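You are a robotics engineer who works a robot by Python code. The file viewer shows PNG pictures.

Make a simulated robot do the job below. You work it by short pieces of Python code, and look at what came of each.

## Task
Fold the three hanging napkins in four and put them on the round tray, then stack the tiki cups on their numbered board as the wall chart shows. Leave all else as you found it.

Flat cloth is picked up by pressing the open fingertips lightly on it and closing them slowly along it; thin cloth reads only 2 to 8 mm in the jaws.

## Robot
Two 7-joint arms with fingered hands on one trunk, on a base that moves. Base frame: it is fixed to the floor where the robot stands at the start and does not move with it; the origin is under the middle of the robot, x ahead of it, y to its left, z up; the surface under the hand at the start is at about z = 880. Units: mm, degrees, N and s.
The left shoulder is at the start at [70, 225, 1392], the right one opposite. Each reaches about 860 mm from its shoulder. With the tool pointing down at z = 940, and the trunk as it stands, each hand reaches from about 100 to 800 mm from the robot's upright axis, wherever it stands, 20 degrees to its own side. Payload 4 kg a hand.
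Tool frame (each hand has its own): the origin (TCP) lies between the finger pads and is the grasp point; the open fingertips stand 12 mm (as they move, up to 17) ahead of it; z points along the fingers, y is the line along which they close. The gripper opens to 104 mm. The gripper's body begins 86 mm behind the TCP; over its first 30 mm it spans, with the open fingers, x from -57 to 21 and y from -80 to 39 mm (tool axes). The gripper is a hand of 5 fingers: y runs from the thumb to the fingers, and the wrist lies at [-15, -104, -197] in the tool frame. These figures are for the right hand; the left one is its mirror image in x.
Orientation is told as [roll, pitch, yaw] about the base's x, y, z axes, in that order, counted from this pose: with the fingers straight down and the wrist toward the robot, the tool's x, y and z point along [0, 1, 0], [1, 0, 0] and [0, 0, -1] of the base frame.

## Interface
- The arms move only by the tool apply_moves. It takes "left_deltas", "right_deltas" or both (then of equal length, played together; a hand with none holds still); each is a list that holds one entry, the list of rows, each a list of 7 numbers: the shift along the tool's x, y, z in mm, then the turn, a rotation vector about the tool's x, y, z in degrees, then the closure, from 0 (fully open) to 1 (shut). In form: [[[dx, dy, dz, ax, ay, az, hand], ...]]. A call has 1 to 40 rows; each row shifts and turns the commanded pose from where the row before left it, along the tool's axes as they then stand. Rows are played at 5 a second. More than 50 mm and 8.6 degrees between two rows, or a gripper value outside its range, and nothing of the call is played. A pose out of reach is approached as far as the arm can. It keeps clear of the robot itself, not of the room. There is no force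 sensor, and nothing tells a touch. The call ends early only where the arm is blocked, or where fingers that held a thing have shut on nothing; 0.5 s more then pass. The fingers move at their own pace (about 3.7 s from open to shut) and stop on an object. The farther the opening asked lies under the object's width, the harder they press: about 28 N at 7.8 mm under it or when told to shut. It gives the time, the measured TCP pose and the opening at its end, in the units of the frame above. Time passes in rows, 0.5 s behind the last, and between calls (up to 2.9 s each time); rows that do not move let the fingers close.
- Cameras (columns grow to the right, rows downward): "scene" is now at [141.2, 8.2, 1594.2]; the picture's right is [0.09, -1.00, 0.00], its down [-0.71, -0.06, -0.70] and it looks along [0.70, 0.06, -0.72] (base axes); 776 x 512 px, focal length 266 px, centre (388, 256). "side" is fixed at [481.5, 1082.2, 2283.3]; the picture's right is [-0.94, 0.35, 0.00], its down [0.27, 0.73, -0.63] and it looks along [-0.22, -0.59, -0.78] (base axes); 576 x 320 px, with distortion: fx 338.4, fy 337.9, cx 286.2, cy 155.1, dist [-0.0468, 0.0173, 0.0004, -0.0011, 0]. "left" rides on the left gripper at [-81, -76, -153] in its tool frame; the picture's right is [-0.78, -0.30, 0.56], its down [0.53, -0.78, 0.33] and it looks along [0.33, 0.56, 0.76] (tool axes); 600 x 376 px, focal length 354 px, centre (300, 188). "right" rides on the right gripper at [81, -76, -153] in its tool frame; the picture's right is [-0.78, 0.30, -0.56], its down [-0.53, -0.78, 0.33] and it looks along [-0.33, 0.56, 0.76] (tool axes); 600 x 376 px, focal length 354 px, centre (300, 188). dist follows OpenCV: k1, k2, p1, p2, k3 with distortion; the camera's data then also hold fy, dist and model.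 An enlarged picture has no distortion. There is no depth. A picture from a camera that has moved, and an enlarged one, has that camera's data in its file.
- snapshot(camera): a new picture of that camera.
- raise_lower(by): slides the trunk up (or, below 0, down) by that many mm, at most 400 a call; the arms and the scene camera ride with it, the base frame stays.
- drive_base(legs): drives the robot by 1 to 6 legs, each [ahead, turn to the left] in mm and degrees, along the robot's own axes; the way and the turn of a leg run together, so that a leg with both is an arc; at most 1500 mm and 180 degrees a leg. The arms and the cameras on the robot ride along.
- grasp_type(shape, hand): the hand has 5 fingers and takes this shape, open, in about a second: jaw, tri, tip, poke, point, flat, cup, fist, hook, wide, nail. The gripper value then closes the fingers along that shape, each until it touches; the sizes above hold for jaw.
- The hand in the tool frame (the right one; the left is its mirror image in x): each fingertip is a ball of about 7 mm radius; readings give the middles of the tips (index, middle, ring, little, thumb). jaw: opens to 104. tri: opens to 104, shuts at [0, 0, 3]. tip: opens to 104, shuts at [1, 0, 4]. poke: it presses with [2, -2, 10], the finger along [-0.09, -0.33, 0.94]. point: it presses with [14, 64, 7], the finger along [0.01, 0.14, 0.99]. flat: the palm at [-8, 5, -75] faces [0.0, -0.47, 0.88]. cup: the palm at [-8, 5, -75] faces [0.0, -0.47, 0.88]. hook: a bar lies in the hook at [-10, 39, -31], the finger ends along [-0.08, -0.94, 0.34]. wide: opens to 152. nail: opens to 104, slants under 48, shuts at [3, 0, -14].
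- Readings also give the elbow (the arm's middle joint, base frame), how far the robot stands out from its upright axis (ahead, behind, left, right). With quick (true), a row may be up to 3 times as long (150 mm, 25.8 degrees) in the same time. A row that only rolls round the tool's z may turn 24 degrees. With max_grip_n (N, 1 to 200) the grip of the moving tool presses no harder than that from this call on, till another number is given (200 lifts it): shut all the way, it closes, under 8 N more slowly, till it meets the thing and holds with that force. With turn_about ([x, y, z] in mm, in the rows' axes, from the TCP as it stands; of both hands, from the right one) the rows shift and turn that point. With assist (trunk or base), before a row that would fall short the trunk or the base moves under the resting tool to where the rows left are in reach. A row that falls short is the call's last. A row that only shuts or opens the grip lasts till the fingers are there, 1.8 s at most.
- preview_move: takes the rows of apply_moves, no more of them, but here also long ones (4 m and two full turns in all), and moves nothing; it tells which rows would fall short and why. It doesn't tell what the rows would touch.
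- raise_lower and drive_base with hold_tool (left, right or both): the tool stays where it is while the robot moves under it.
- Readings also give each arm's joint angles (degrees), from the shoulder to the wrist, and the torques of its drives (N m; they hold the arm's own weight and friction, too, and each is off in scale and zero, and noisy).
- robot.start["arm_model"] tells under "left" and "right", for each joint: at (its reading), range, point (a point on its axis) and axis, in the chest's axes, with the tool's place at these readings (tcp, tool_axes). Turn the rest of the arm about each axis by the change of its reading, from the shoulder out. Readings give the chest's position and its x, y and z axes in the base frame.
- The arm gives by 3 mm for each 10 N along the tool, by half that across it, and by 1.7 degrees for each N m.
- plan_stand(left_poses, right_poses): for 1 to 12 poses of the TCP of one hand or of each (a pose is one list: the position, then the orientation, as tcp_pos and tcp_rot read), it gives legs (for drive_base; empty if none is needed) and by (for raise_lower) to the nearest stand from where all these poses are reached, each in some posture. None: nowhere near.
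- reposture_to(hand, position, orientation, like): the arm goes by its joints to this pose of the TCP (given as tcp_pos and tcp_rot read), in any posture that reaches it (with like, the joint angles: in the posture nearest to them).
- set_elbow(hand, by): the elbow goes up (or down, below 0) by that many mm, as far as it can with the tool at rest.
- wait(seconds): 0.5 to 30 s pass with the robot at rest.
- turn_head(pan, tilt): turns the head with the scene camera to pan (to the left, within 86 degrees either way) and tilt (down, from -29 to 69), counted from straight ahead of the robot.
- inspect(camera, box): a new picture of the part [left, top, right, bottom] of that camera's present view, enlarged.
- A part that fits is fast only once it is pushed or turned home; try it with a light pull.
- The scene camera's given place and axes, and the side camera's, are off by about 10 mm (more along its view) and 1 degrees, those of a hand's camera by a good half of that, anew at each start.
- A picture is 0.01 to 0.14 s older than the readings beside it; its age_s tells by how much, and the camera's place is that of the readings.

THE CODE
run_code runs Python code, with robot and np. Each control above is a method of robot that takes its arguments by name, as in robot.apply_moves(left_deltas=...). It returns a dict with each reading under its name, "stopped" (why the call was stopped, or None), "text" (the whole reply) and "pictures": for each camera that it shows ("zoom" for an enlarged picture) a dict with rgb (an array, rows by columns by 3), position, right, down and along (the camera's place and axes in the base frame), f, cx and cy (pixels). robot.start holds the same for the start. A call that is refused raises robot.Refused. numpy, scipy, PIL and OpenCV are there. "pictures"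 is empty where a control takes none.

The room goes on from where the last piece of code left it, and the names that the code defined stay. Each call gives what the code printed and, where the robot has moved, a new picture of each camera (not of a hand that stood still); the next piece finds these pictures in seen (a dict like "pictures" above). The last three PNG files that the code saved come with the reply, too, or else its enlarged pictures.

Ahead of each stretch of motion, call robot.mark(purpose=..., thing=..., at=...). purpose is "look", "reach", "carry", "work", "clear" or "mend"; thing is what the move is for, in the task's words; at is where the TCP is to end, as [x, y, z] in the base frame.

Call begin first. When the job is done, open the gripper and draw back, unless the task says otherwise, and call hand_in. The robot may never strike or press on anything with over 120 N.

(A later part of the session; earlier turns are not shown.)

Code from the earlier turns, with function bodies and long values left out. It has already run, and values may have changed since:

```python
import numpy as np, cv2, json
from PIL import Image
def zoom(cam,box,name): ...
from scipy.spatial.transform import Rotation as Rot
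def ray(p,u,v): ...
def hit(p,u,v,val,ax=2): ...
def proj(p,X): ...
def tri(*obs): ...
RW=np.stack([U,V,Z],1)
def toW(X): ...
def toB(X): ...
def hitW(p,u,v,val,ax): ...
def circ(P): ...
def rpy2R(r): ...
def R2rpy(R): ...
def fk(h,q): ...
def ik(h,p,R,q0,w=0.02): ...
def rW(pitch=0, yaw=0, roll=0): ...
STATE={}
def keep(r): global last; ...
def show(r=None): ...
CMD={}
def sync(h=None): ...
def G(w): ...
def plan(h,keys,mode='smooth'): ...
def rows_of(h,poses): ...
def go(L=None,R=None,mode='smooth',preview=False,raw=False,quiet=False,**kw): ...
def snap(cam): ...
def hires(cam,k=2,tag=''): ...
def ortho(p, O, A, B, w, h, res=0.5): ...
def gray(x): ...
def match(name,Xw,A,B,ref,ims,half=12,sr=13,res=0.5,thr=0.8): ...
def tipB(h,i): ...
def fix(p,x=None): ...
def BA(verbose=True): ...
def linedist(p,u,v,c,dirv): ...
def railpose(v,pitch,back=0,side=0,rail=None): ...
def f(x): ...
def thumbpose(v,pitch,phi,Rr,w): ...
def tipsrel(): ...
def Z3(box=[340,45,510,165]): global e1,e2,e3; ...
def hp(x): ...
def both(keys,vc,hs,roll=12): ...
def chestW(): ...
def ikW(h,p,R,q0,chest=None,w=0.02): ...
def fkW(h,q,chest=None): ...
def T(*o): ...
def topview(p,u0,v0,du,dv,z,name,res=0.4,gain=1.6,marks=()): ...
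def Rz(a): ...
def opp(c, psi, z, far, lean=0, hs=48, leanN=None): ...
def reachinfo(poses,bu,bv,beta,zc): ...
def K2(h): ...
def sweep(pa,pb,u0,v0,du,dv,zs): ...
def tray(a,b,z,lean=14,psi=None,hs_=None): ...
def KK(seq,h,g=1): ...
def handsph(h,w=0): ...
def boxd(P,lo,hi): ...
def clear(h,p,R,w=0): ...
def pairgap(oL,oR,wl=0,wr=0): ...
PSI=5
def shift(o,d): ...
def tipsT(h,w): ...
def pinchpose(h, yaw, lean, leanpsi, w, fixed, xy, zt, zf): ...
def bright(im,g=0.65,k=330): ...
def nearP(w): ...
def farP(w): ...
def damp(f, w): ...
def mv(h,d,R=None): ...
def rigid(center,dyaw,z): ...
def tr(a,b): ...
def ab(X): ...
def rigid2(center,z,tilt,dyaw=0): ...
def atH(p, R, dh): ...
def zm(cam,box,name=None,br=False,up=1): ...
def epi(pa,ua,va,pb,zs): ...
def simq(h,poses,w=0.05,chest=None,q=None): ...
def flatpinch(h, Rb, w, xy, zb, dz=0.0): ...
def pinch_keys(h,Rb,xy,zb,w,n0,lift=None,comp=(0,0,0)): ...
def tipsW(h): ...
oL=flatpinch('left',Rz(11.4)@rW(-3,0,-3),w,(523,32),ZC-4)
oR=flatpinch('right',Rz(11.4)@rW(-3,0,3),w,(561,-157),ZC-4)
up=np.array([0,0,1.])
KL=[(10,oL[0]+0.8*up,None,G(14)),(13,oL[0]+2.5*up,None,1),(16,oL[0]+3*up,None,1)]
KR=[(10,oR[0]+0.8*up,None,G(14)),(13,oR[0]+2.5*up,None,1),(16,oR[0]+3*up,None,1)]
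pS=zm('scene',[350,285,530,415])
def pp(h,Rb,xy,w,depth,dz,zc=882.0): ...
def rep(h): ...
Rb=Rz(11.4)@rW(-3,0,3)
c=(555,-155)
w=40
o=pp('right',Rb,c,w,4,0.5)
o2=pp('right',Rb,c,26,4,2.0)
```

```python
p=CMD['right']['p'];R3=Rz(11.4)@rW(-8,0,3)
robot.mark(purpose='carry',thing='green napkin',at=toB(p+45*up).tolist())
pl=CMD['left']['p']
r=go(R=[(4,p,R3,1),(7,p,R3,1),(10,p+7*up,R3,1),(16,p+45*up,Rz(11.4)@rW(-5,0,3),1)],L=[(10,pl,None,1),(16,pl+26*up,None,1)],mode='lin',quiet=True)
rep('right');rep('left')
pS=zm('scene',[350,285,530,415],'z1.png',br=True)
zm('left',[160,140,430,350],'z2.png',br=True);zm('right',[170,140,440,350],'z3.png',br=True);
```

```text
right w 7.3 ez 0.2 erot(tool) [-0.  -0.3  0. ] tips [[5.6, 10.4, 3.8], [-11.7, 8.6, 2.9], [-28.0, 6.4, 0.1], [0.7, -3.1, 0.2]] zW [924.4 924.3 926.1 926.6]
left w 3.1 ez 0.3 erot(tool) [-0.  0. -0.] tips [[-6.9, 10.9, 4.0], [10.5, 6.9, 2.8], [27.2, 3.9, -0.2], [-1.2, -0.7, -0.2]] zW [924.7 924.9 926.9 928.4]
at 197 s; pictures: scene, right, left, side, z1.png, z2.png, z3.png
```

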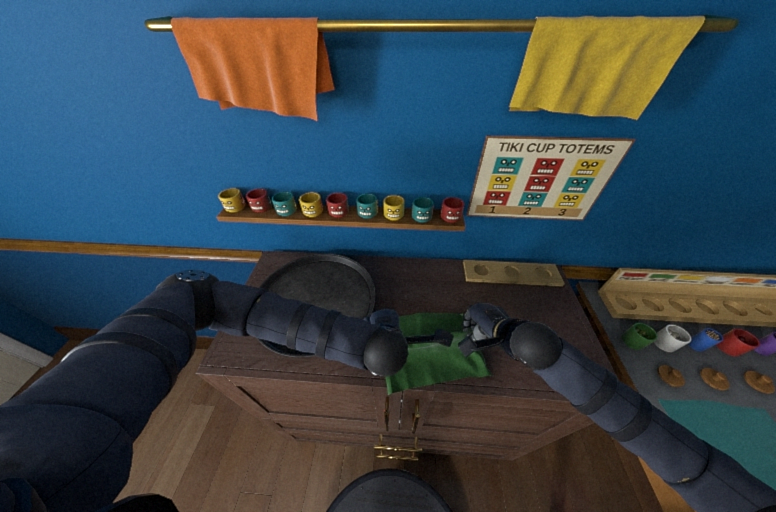

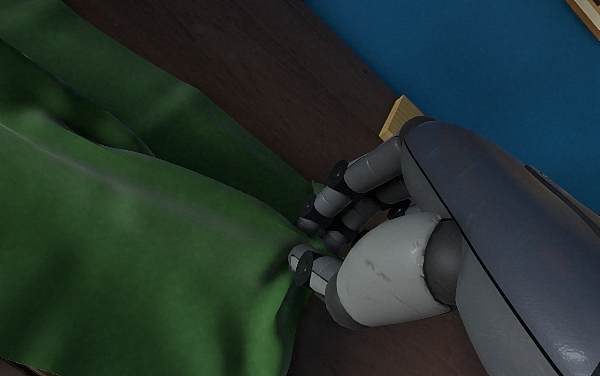

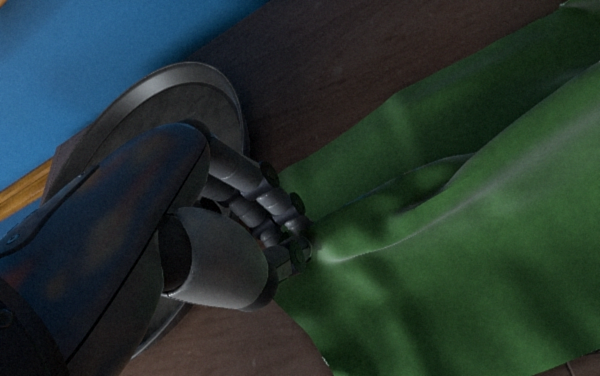

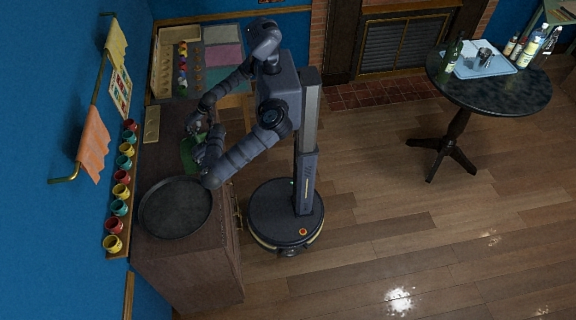

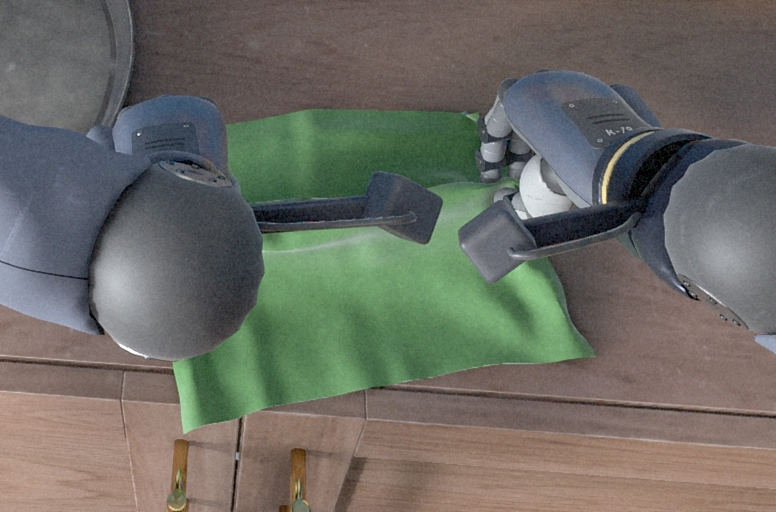

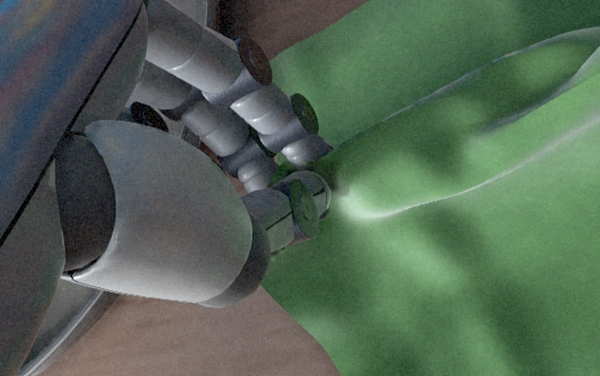

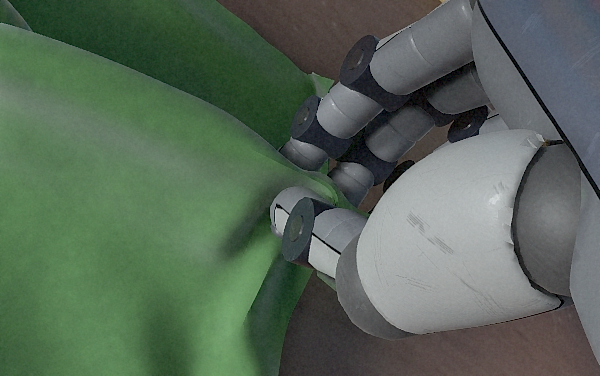

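```python
print(CMD['left']['p'],CMD['right']['p'],np.linalg.norm((CMD['left']['p']-CMD['right']['p'])[:2]))
def pair(c,z,yaw,pitch,hs_,roll=5):
    d=Rz(yaw)@[0,1,0];c=np.array([c[0],c[1],z],float)
    return {'left':(c+hs_*d,Rz(yaw)@rW(pitch,0,-roll)),'right':(c-hs_*d,Rz(yaw)@rW(pitch,0,roll))}
QO={h:STATE[h]['q'] for h in ('left','right')}
for beta in (20,27,33):
    print(beta,reachinfo(pair(tr(85,0),1030,5,-15,98),90.7,7.8,beta,1326),reachinfo(pair(tr(-60,0),903,5,0,98),90.7,7.8,beta,1326),
      reachinfo(tray(0,0,893),90.7,7.8,beta,1326),reachinfo(tray(0,15,1030),90.7,7.8,beta,1326),reachinfo(tray(0,135,903),90.7,7.8,beta,1326))
for a,z,pt in [(95,1040,-15),(95,1040,-25),(80,1020,-15),(80,1020,-25)]:
    o=pair(tr(a,0),z,5,pt,98);print(a,z,pt,[clear(h,*o[h]) for h in o])
```

```text
[522.5  32.1 934.8] [ 555.1 -155.2  933.8] 190.06931808785865
20 [('l', 0, 74, 30), ('r', 0, 86, 10)] [('l', 0, 90, 39), ('r', 0, 95, 10)] [('l', 0, 68, 18), ('r', 0, 44, 0)] [('l', 0, 81, 28), ('r', 0, 59, 1)] [('l', 0, 57, 29), ('r', 31, 11, -19)]
27 [('l', 0, 64, 19), ('r', 0, 93, 18)] [('l', 0, 83, 29), ('r', 0, 101, 17)] [('l', 0, 58, 8), ('r', 0, 57, 11)] [('l', 0, 73, 17), ('r', 0, 69, 13)] [('l', 0, 45, 17), ('r', 10, 7, -17)]
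33 [('l', 0, 55, 9), ('r', 0, 99, 26)] [('l', 0, 76, 21), ('r', 0, 106, 22)] [('l', 0, 48, -1), ('r', 0, 65, 20)] [('l', 0, 64, 7), ('r', 0, 77, 22)] [('l', 0, 31, 5), ('r', 0, 28, -5)]
95 1040 -15 [(23, 91, 125), (1, 69, 125)]
95 1040 -25 [(30, 98, 126), (9, 77, 126)]
80 1020 -15 [(38, 106, 108), (16, 84, 108)]
80 1020 -25 [(47, 113, 109), (24, 92, 109)]
at 197 s; pictures: none, as the robot has not moved
```

```python
o1=pair((560,-62),1035,9,-6,96.5);o2=pair((605,-72),1075,-14,-12,97.5)
robot.mark(purpose='carry',thing='green napkin',at=toB(o2['left'][0]).tolist())
KL=KK([(7,o1),(14,o2)],'left');KR=KK([(7,o1),(14,o2)],'right')
PL,PR=plan('left',KL),plan('right',KR)
print([pairgap(a[:2],b[:2])+50 for a,b in zip(PL,PR)],[round(np.linalg.norm(a[0]-b[0])) for a,b in zip(PL,PR)])
r=go(L=KL,R=KR)
pS=zm('scene',[360,240,560,390],'z1.png',br=True)
pD=zm('side',[150,100,250,180],'z3.png',br=True,up=1.5)
```

```text
[15, 16, 18, 20, 22, 24, 25, 24, 23, 23, 23, 24, 25, 27] [190, 191, 192, 192, 193, 193, 193, 192, 191, 191, 191, 192, 194, 195]
left err [ 0.  -0.5  0.3] [ 0.1 -0.2 -0.1]
right err [ 0.4 -0.3 -0.2] [-0.1 -0.1 -0. ]
t 200.7 stopped None
left W [ 628.6   22.1 1075.3] rpyW [ -4.8 -12.2 -14.1] w 3.1 q [ 81.  33. -96. 116.  31. -67.  84.] tips [[-6.9, 10.9, 4.0], [10.5, 6.9, 2.8], [-1.2, -0.7, -0.2]]
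right W [ 581.8 -166.9 1074.8] rpyW [  4.9 -12.1 -14. ] w 7.0 q [ 29.  35. -39. 133.   8. -99.  62.] tips [[5.6, 10.4, 3.8], [-11.7, 8.6, 2.9], [0.7, -3.1, 0.2]]
chest W [  90.7    7.6 1325.9] hdg -0.5500000000000007
at 201 s; pictures: scene, right, left, side, z1.png, z3.png
```

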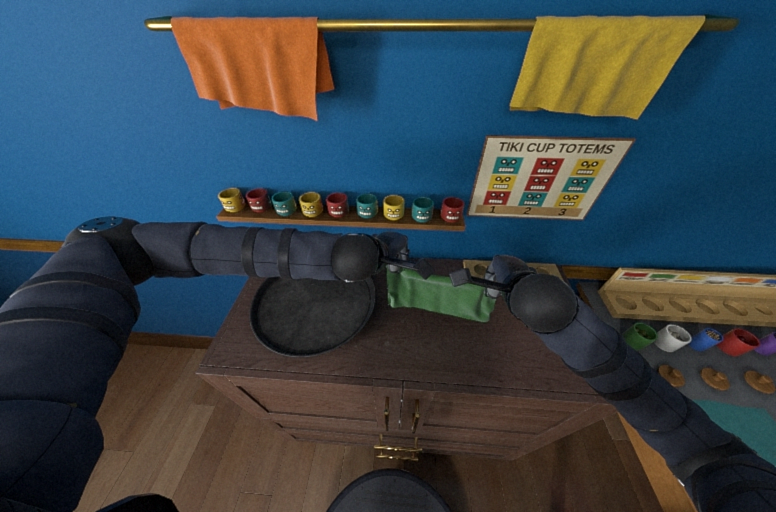

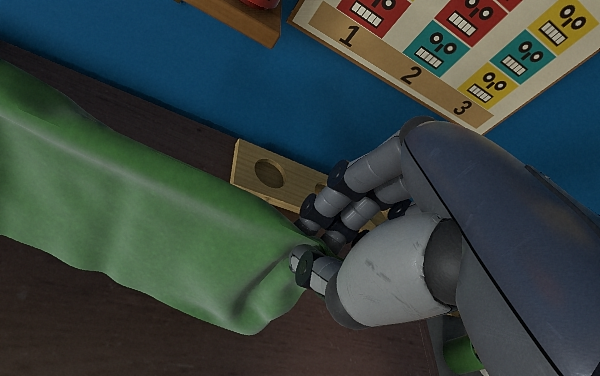

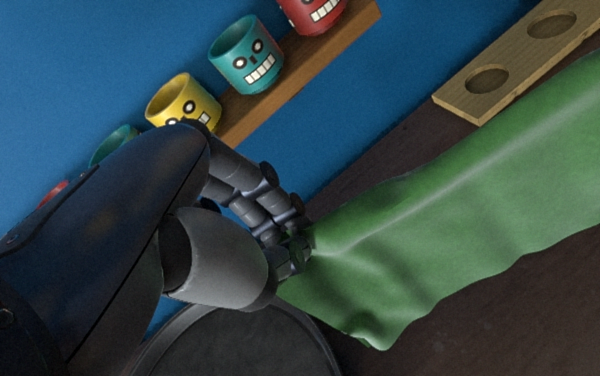

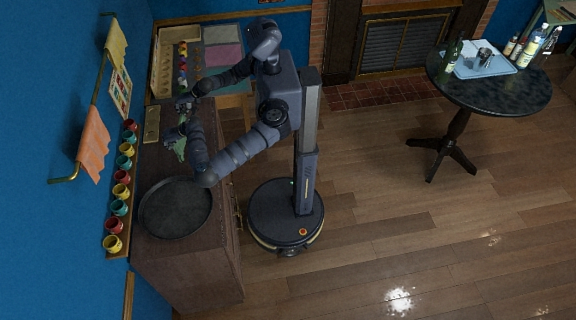

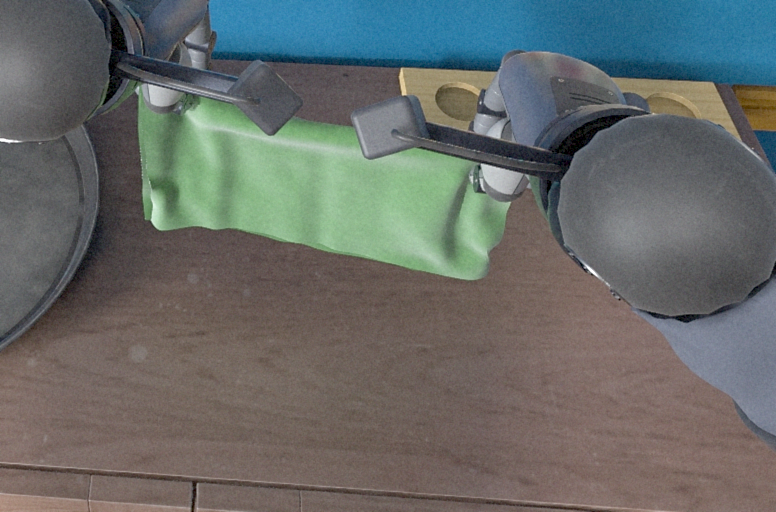

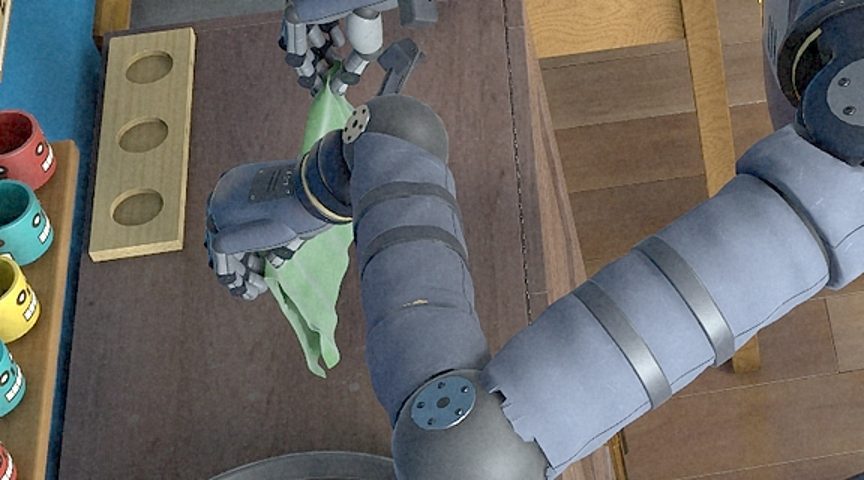

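```python
robot.mark(purpose='carry',thing='green napkin',at=toB(atH(CMD['left']['p'],CMD['left']['R'],33.5)[0]).tolist())
r=keep(robot.drive_base(legs=[[0,33.5]]));sync();show()
pS=zm('scene',[340,240,540,390],'z1.png',br=True)
pD=zm('side',[135,150,235,230],'z3.png',br=True,up=1.5)
```

```text
t 203.4 stopped None
left W [ 536.7  309.3 1074.5] rpyW [ -4.8 -12.1  18.4] w 3.1 q [ 81.  33. -96. 116.  30. -67.  84.] tips [[-6.9, 10.9, 4.0], [10.5, 6.9, 2.8], [-1.2, -0.7, -0.2]]
right W [ 598.3  123.9 1074.8] rpyW [  4.9 -12.   18.5] w 5.2 q [ 29.  35. -39. 133.   8. -99.  62.] tips [[5.6, 10.4, 3.8], [-11.5, 8.1, 2.6], [0.7, -3.1, 0.2]]
chest W [  91.2    7.1 1325.9] hdg 31.96
at 204 s; pictures: scene, right, left, side, z1.png, z3.png
```

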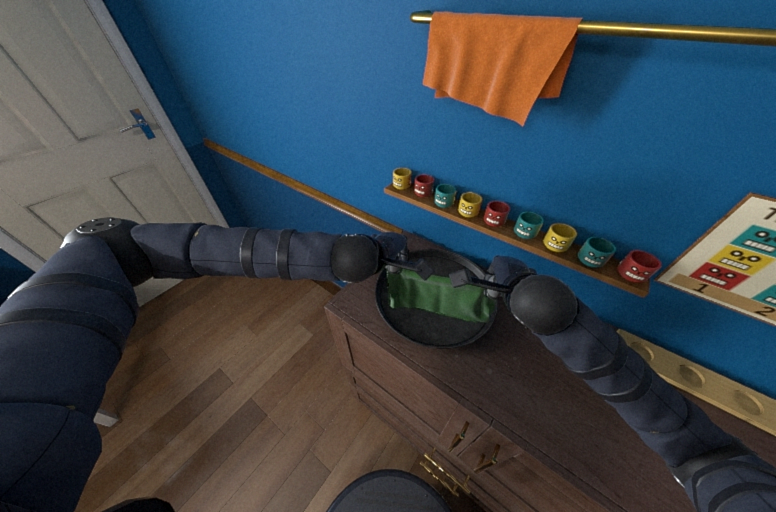

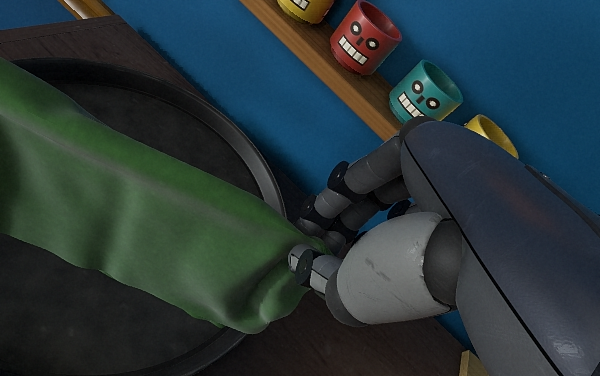

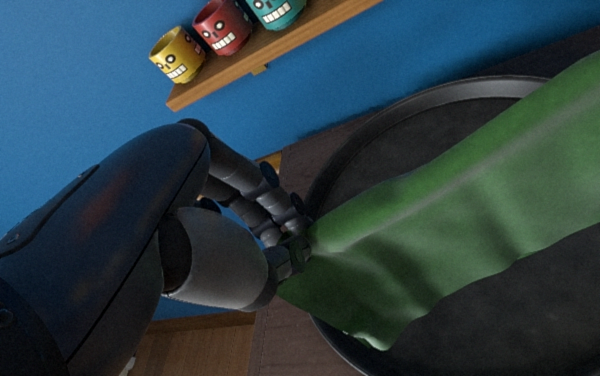

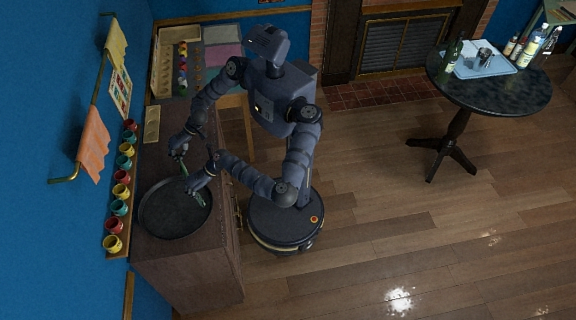

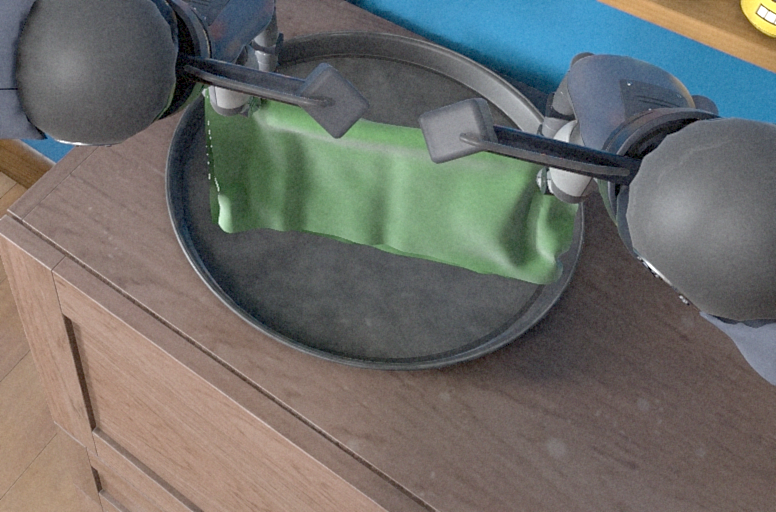

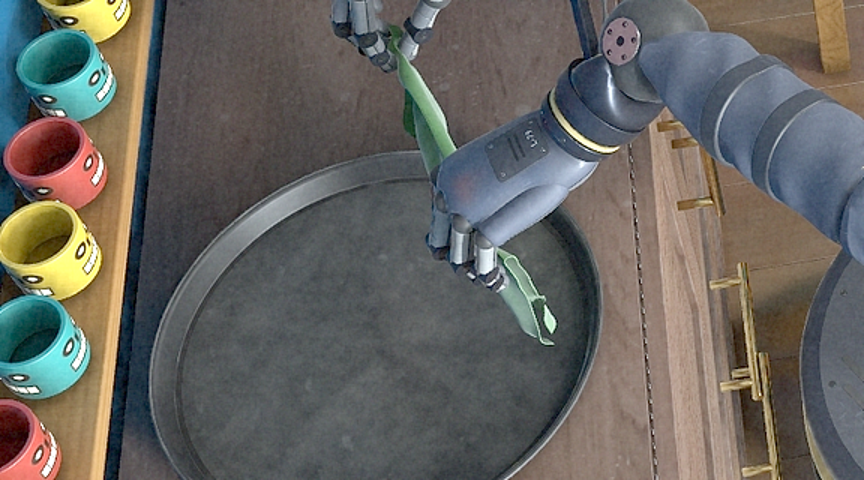

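```python
a1=zm('scene',[375,265,445,320],'z1.png',br=True)
a2=zm('left',[270,240,470,376],'z2.png',br=True)
a3=zm('right',[150,230,350,360],'z3.png',br=True)
for nm,(u_,v_) in dict(a=(222,232),b=(380,250),c=(555,283),d=(208,95),e=(578,205)).items():
    o,d=ray(fix(pS),u_,v_);o=toW(o);d=toW(d)
    pL_,pR_=CMD['left']['p'],CMD['right']['p'];n=np.cross(pL_-pR_,up);n/=np.linalg.norm(n)
    X=o+d*((pL_-o)@n)/(d@n);ax=np.cross(up,n);ax*=np.sign(ax@(pL_-pR_))
    print(nm,X.round(1),'along',round((X-(pL_+pR_)/2)@ax,1),'below',round(pL_[2]-X[2],1))
```

```text
a [531.  326.5 908.5] along 115.8 below 166.0
b [569.9 209.5 943.8] along -7.5 below 130.7
c [608.   94.7 962.1] along -128.5 below 112.4
d [ 527.7  336.5 1069.6] along 126.3 below 4.9
e [ 605.1  103.3 1052. ] along -119.4 below 22.5
at 204 s; pictures: z1.png, z2.png, z3.png
```

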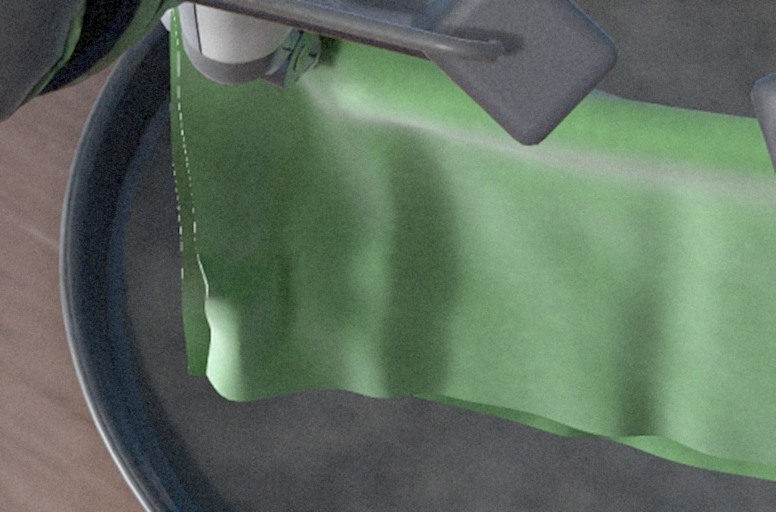

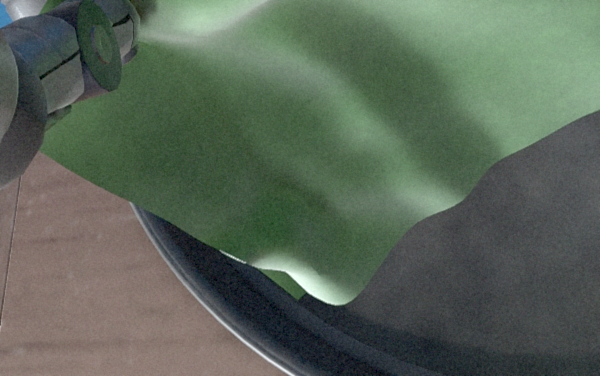

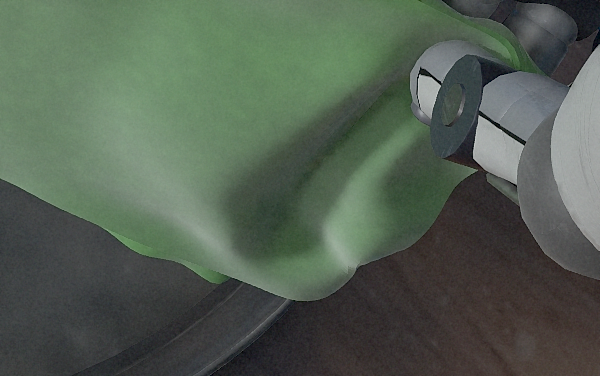

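```python
print('far-left',T((a1,188,374),(a2,299,300)))
print('near-left low',T((a1,237,401),(a2,340,305)))
a4=zm('scene',[440,275,505,325],'z1.png',br=True)
print(CMD['left']['p'],CMD['right']['p'])
```

```text
far-left (array([515.6, 323.9, 942.5]), [0.1, 0.1])
near-left low (array([511.2, 305.6, 953.5]), [1.8, 1.8])
[ 536.7  309.3 1074.5] [ 598.3  123.9 1074.8]
at 204 s; pictures: z1.png
```

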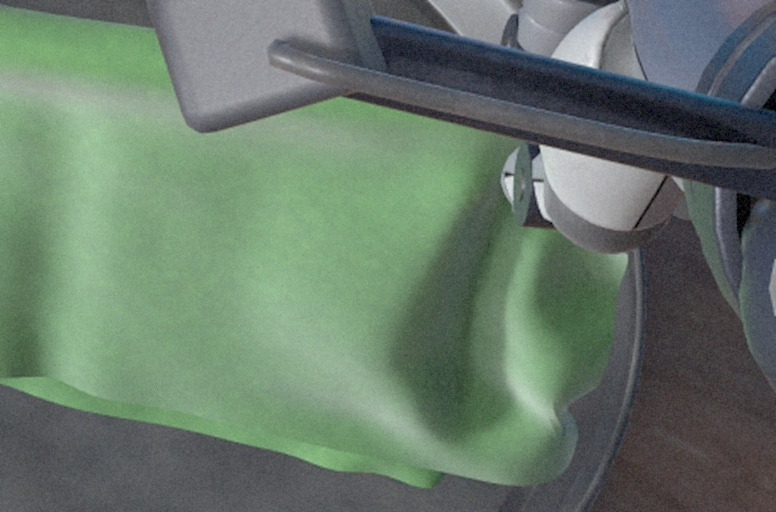

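```python
b0=2
path=[(7,(40,1052,-20)),(11,(86,1030,-24)),(13,(72,1010,-24)),(15,(42,985,-24)),(18,(4,950,-24)),(21,(-35,920,-24)),(24,(-57,904,-24))]
seq=[(n,pair(tr(a,b0),z,5 if n>7 else 8,pt,98)) for n,(a,z,pt) in path]
KL=KK(seq,'left');KR=KK(seq,'right')
PL,PR=plan('left',KL),plan('right',KR)
print([(clear('left',*a[:2]),clear('right',*b[:2]),pairgap(a[:2],b[:2])+50,round(np.linalg.norm(a[0]-b[0]))) for a,b in zip(PL,PR)])
go(L=KL,R=KR,preview=True);
```

```text
[((212, 280, 161), (139, 207, 157), 26, 195), ((194, 262, 162), (126, 194, 157), 26, 195), ((172, 240, 162), (111, 179, 157), 26, 195), ((149, 217, 159), (95, 163, 155), 27, 195), ((126, 194, 155), (79, 147, 152), 27, 196), ((105, 173, 149), (64, 132, 148), 27, 196), ((88, 156, 144), (52, 120, 144), 28, 196), ((72, 140, 138), (41, 109, 138), 28, 196), ((56, 124, 132), (30, 98, 132), 28, 196), ((44, 112, 125), (21, 89, 125), 28, 196), ((39, 107, 118), (18, 86, 118), 28, 196), ((45, 111, 109), (22, 90, 110), 28, 196), ((55, 121, 100), (32, 100, 100), 28, 196), ((68, 135, 89), (46, 113, 90), 28, 196), ((85, 151, 79), (64, 129, 81), 28, 196), ((101, 164, 70), (80, 143, 72), 28, 196), ((116, 176, 62), (96, 155, 64), 28, 196), ((131, 189, 54), (112, 167, 56), 28, 196), ((148, 202, 44), (129, 181, 46), 28, 196), ((165, 216, 35), (146, 195, 37), 28, 196), ((179, 227, 27), (160, 206, 29), 28, 196), ((190, 237, 20), (171, 215, 23), 28, 196), ((200, 245, 13), (181, 223, 15), 28, 196), ((205, 249, 9), (187, 228, 10), 28, 196)]
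rows 24 {'left': (np.float64(26.5), np.float64(2.2)), 'right': (np.float64(20.5), np.float64(2.2))}
every row is in reach
left fingertips at the last pose, as now bent (base frame): [[650.0, 243.0, 905.0], [649.0, 261.0, 903.0], [647.0, 278.0, 904.0], [646.0, 295.0, 914.0], [639.0, 250.0, 904.0]]
right fingertips at the last pose, as now bent (base frame): [[636.0, 61.0, 906.0], [632.0, 44.0, 904.0], [628.0, 27.0, 904.0], [624.0, 12.0, 915.0], [622.0, 57.0, 903.0]]
at 204 s; pictures: scene, side
```

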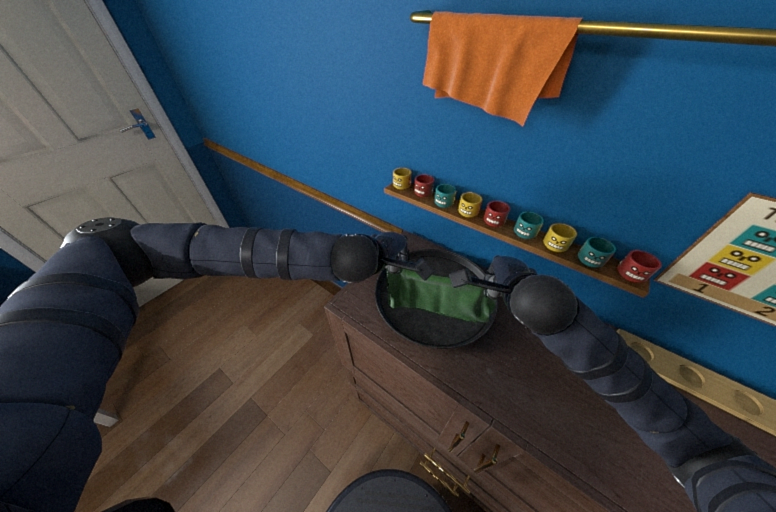

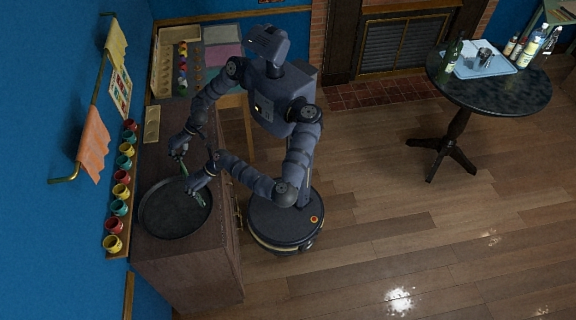

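```python
robot.mark(purpose='carry',thing='green napkin',at=toB(KL[-1][1]).tolist())
r=go(L=KL,R=KR)
def trayview(p,name,z=885,gain=2.0,res=0.45,marks=()):
    S=190;O=tr(S,S)+[0,0,z];A=Rz(PSI)@[0,-1,0];B=Rz(PSI)@[-1,0,0]
    o=np.clip(ortho(fix(p),O,A,B,2*S,2*S,res).astype(float)*gain,0,255).astype(np.uint8).copy()
    for a in range(-180,181,20):
        y=int((S-a)/res);cv2.putText(o,str(a),(2,y+4),0,0.38,(255,255,0),1);cv2.putText(o,str(a),(y-14,12),0,0.38,(255,255,0),1)
        for b in range(-180,181,20): cv2.circle(o,(int((S-b)/res),y),1,(255,255,255),-1)
    for m in marks: q=ab(m);cv2.circle(o,(int((S-q[1])/res),int((S-q[0])/res)),4,(255,0,255),1)
    if name: Image.fromarray(o).save(name)
    return o
pS=zm('scene',[350,245,520,360]);trayview(pS,'t1.png',marks=[CMD['left']['p'],CMD['right']['p']])
pD=zm('side',[130,165,225,245],'z3.png',br=True,up=1.5)
```

```text
left err [-0.1 -0.1  0.2] [-0.2 -0.1 -0.1]
right err [-0.4 -0.1 -0.1] [-0.2 -0.2  0.1]
t 209.1 stopped None
left W [589.4 353.5 904.2] rpyW [ -5.2 -24.1   5. ] w 3.1 q [ 49.  31. -83.  86.  -2. -27.  73.] tips [[-6.9, 10.9, 4.0], [10.5, 6.9, 2.8], [-1.2, -0.7, -0.2]]
right W [606.2 158.3 903.9] rpyW [  4.8 -24.2   5.2] w 5.2 q [ 16.  25. -55. 106. -33. -82.  86.] tips [[5.6, 10.4, 3.8], [-11.5, 8.1, 2.6], [0.7, -3.1, 0.2]]
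chest W [  90.6    7.8 1325.7] hdg 31.93
at 209 s; pictures: scene, right, left, side, t1.png, z3.png
```

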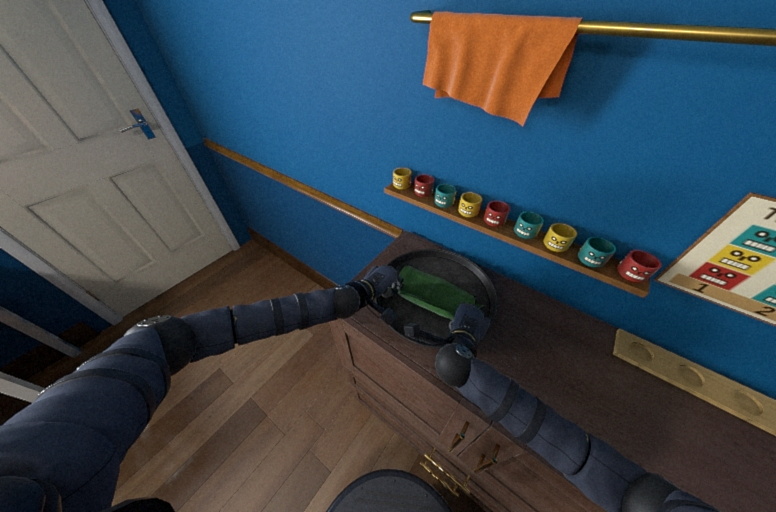

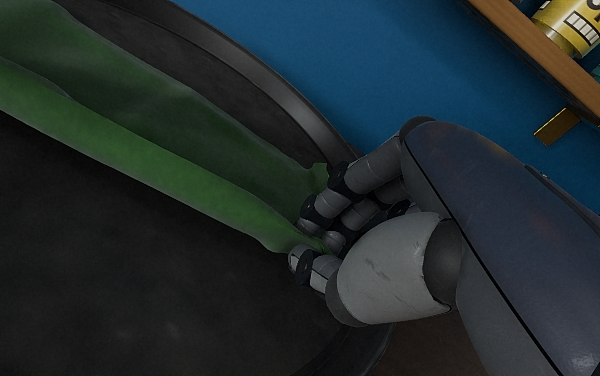

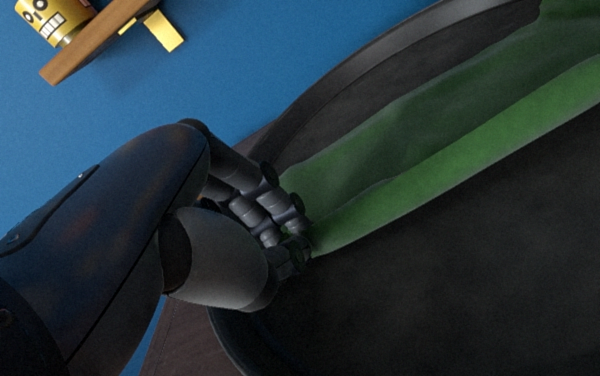

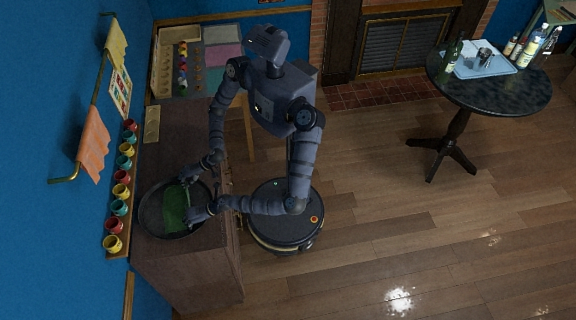

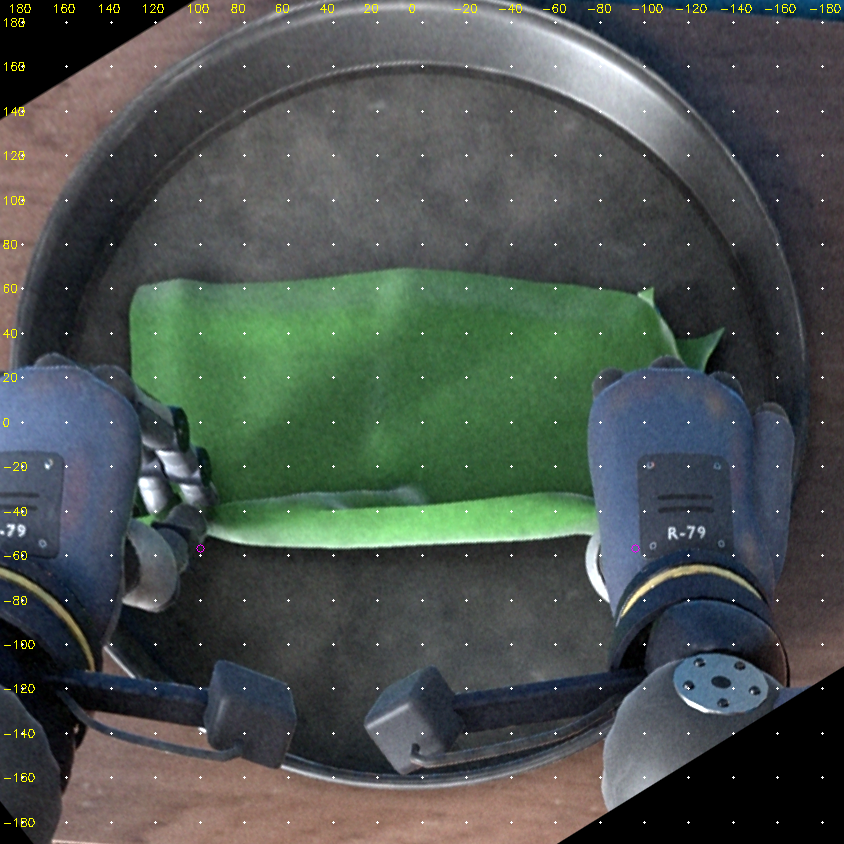

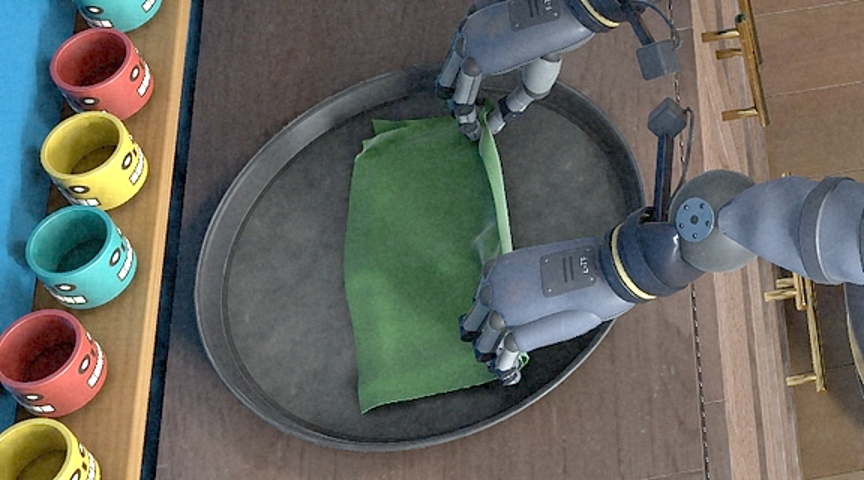

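```python
path=[(3,(-65,903,-19,16)),(5,(-77,904,-14,28)),(7,(-88,913,-10,34)),(11,(-85,965,-6,44))]
KL=[];KR=[]
for n,(a,z,pt,w_) in path:
    o=pair(tr(a,b0),z,5,pt,98+(6 if n>7 else 0));KL.append((n,*o['left'],G(w_)));KR.append((n,*o['right'],G(w_)))
PL,PR=plan('left',KL),plan('right',KR)
print([(clear('left',*a[:2],104*(1-a[2]))[2],clear('right',*b[:2],104*(1-b[2]))[2]) for a,b in zip(PL,PR)])
```

```text
[(8, 10), (8, 9), (9, 9), (10, 10), (3, 6), (-1, 2), (2, 3), (13, 14), (25, 26), (39, 40), (47, 48)]
at 209 s; pictures: none, as the robot has not moved
```

```python
path=[(3,(-64,903,-19,16)),(5,(-74,905,-14,27)),(7,(-82,917,-10,32)),(11,(-80,965,-6,44))]
KL=[];KR=[]
for n,(a,z,pt,w_) in path:
    o=pair(tr(a,b0),z,5,pt,98+(6 if n>7 else 0));KL.append((n,*o['left'],G(w_)));KR.append((n,*o['right'],G(w_)))
PL,PR=plan('left',KL),plan('right',KR)
cl=[(clear('left',*a[:2],104*(1-a[2]))[2],clear('right',*b[:2],104*(1-b[2]))[2]) for a,b in zip(PL,PR)];print(cl)
if min(min(c) for c in cl)>=4:
    robot.mark(purpose='clear',thing='green napkin',at=toB(KL[-1][1]).tolist())
    r=go(L=KL,R=KR)
    pS=zm('scene',[350,245,520,360]);trayview(pS,'t1.png',marks=[CMD['left']['p'],CMD['right']['p']])
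    pD=zm('side',[130,165,225,245],'z3.png',br=True,up=1.5)
```

```text
[(8, 10), (8, 9), (9, 10), (11, 11), (6, 9), (4, 7), (9, 10), (19, 20), (30, 31), (41, 43), (48, 49)]
left err [-0.6  0.2 -0.2] [-0.1 -0.3  0.2]
right err [-0.3  0.4  0.4] [-0.1 -0.2  0.1]
t 211.8 stopped None
left W [565.4 357.8 964.8] rpyW [-5.1 -6.3  5.2] w 43.9 q [  74.   33. -100.   94.   40.  -39.   60.] tips [[-6.0, 29.5, 3.9], [10.1, 29.6, 4.9], [-0.2, -30.2, 3.4]]
right W [583.9 150.8 965.4] rpyW [ 4.9 -6.2  5.1] w 42.1 q [ 21.  24. -45. 118.  -8. -98.  72.] tips [[6.2, 29.5, 4.4], [-11.0, 29.2, 4.1], [-0.2, -30.0, 2.6]]
chest W [  90.4    8.  1324.9] hdg 31.93
at 212 s; pictures: scene, right, left, side, t1.png, z3.png
```

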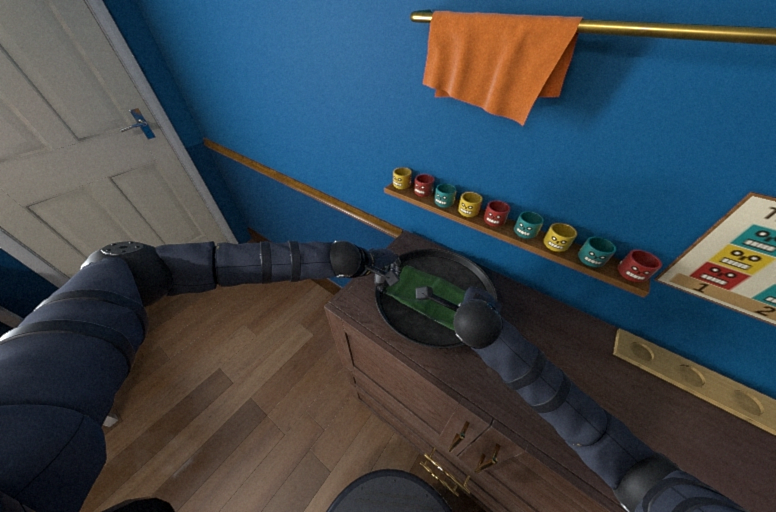

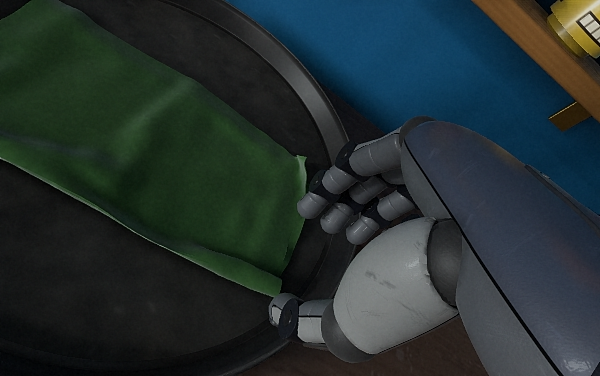

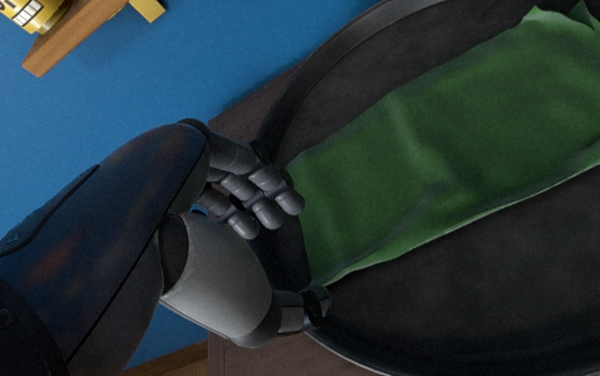

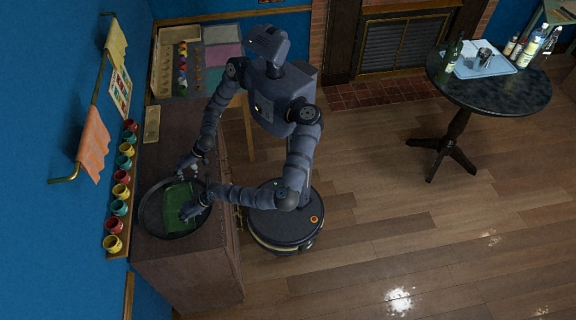

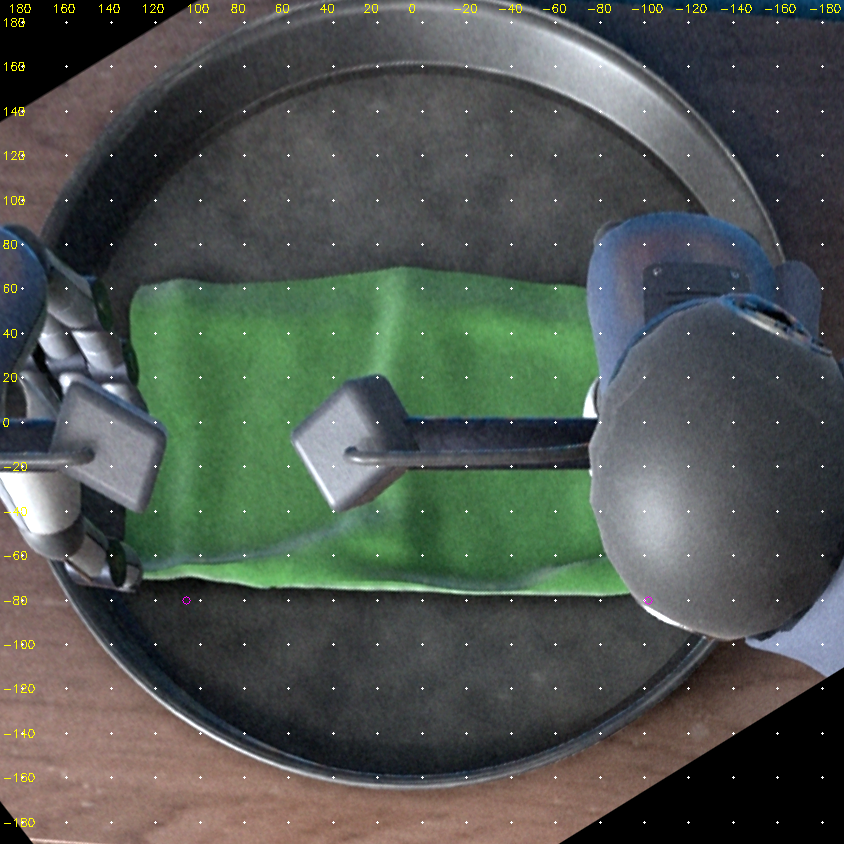

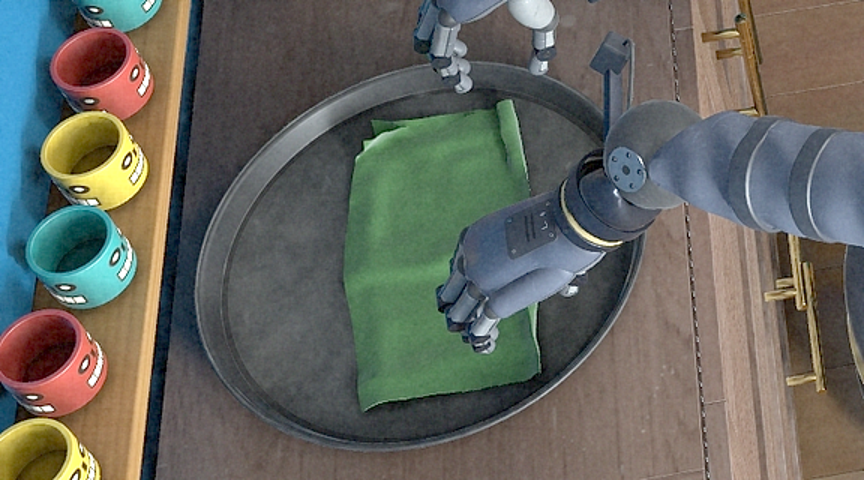

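```python
pR=hires('right',2);pL=hires('left',2)
trayview(pR,'t1.png',gain=2.4);trayview(pL,'t2.png',gain=2.0);
```

```text
at 212 s; pictures: t1.png, t2.png
```

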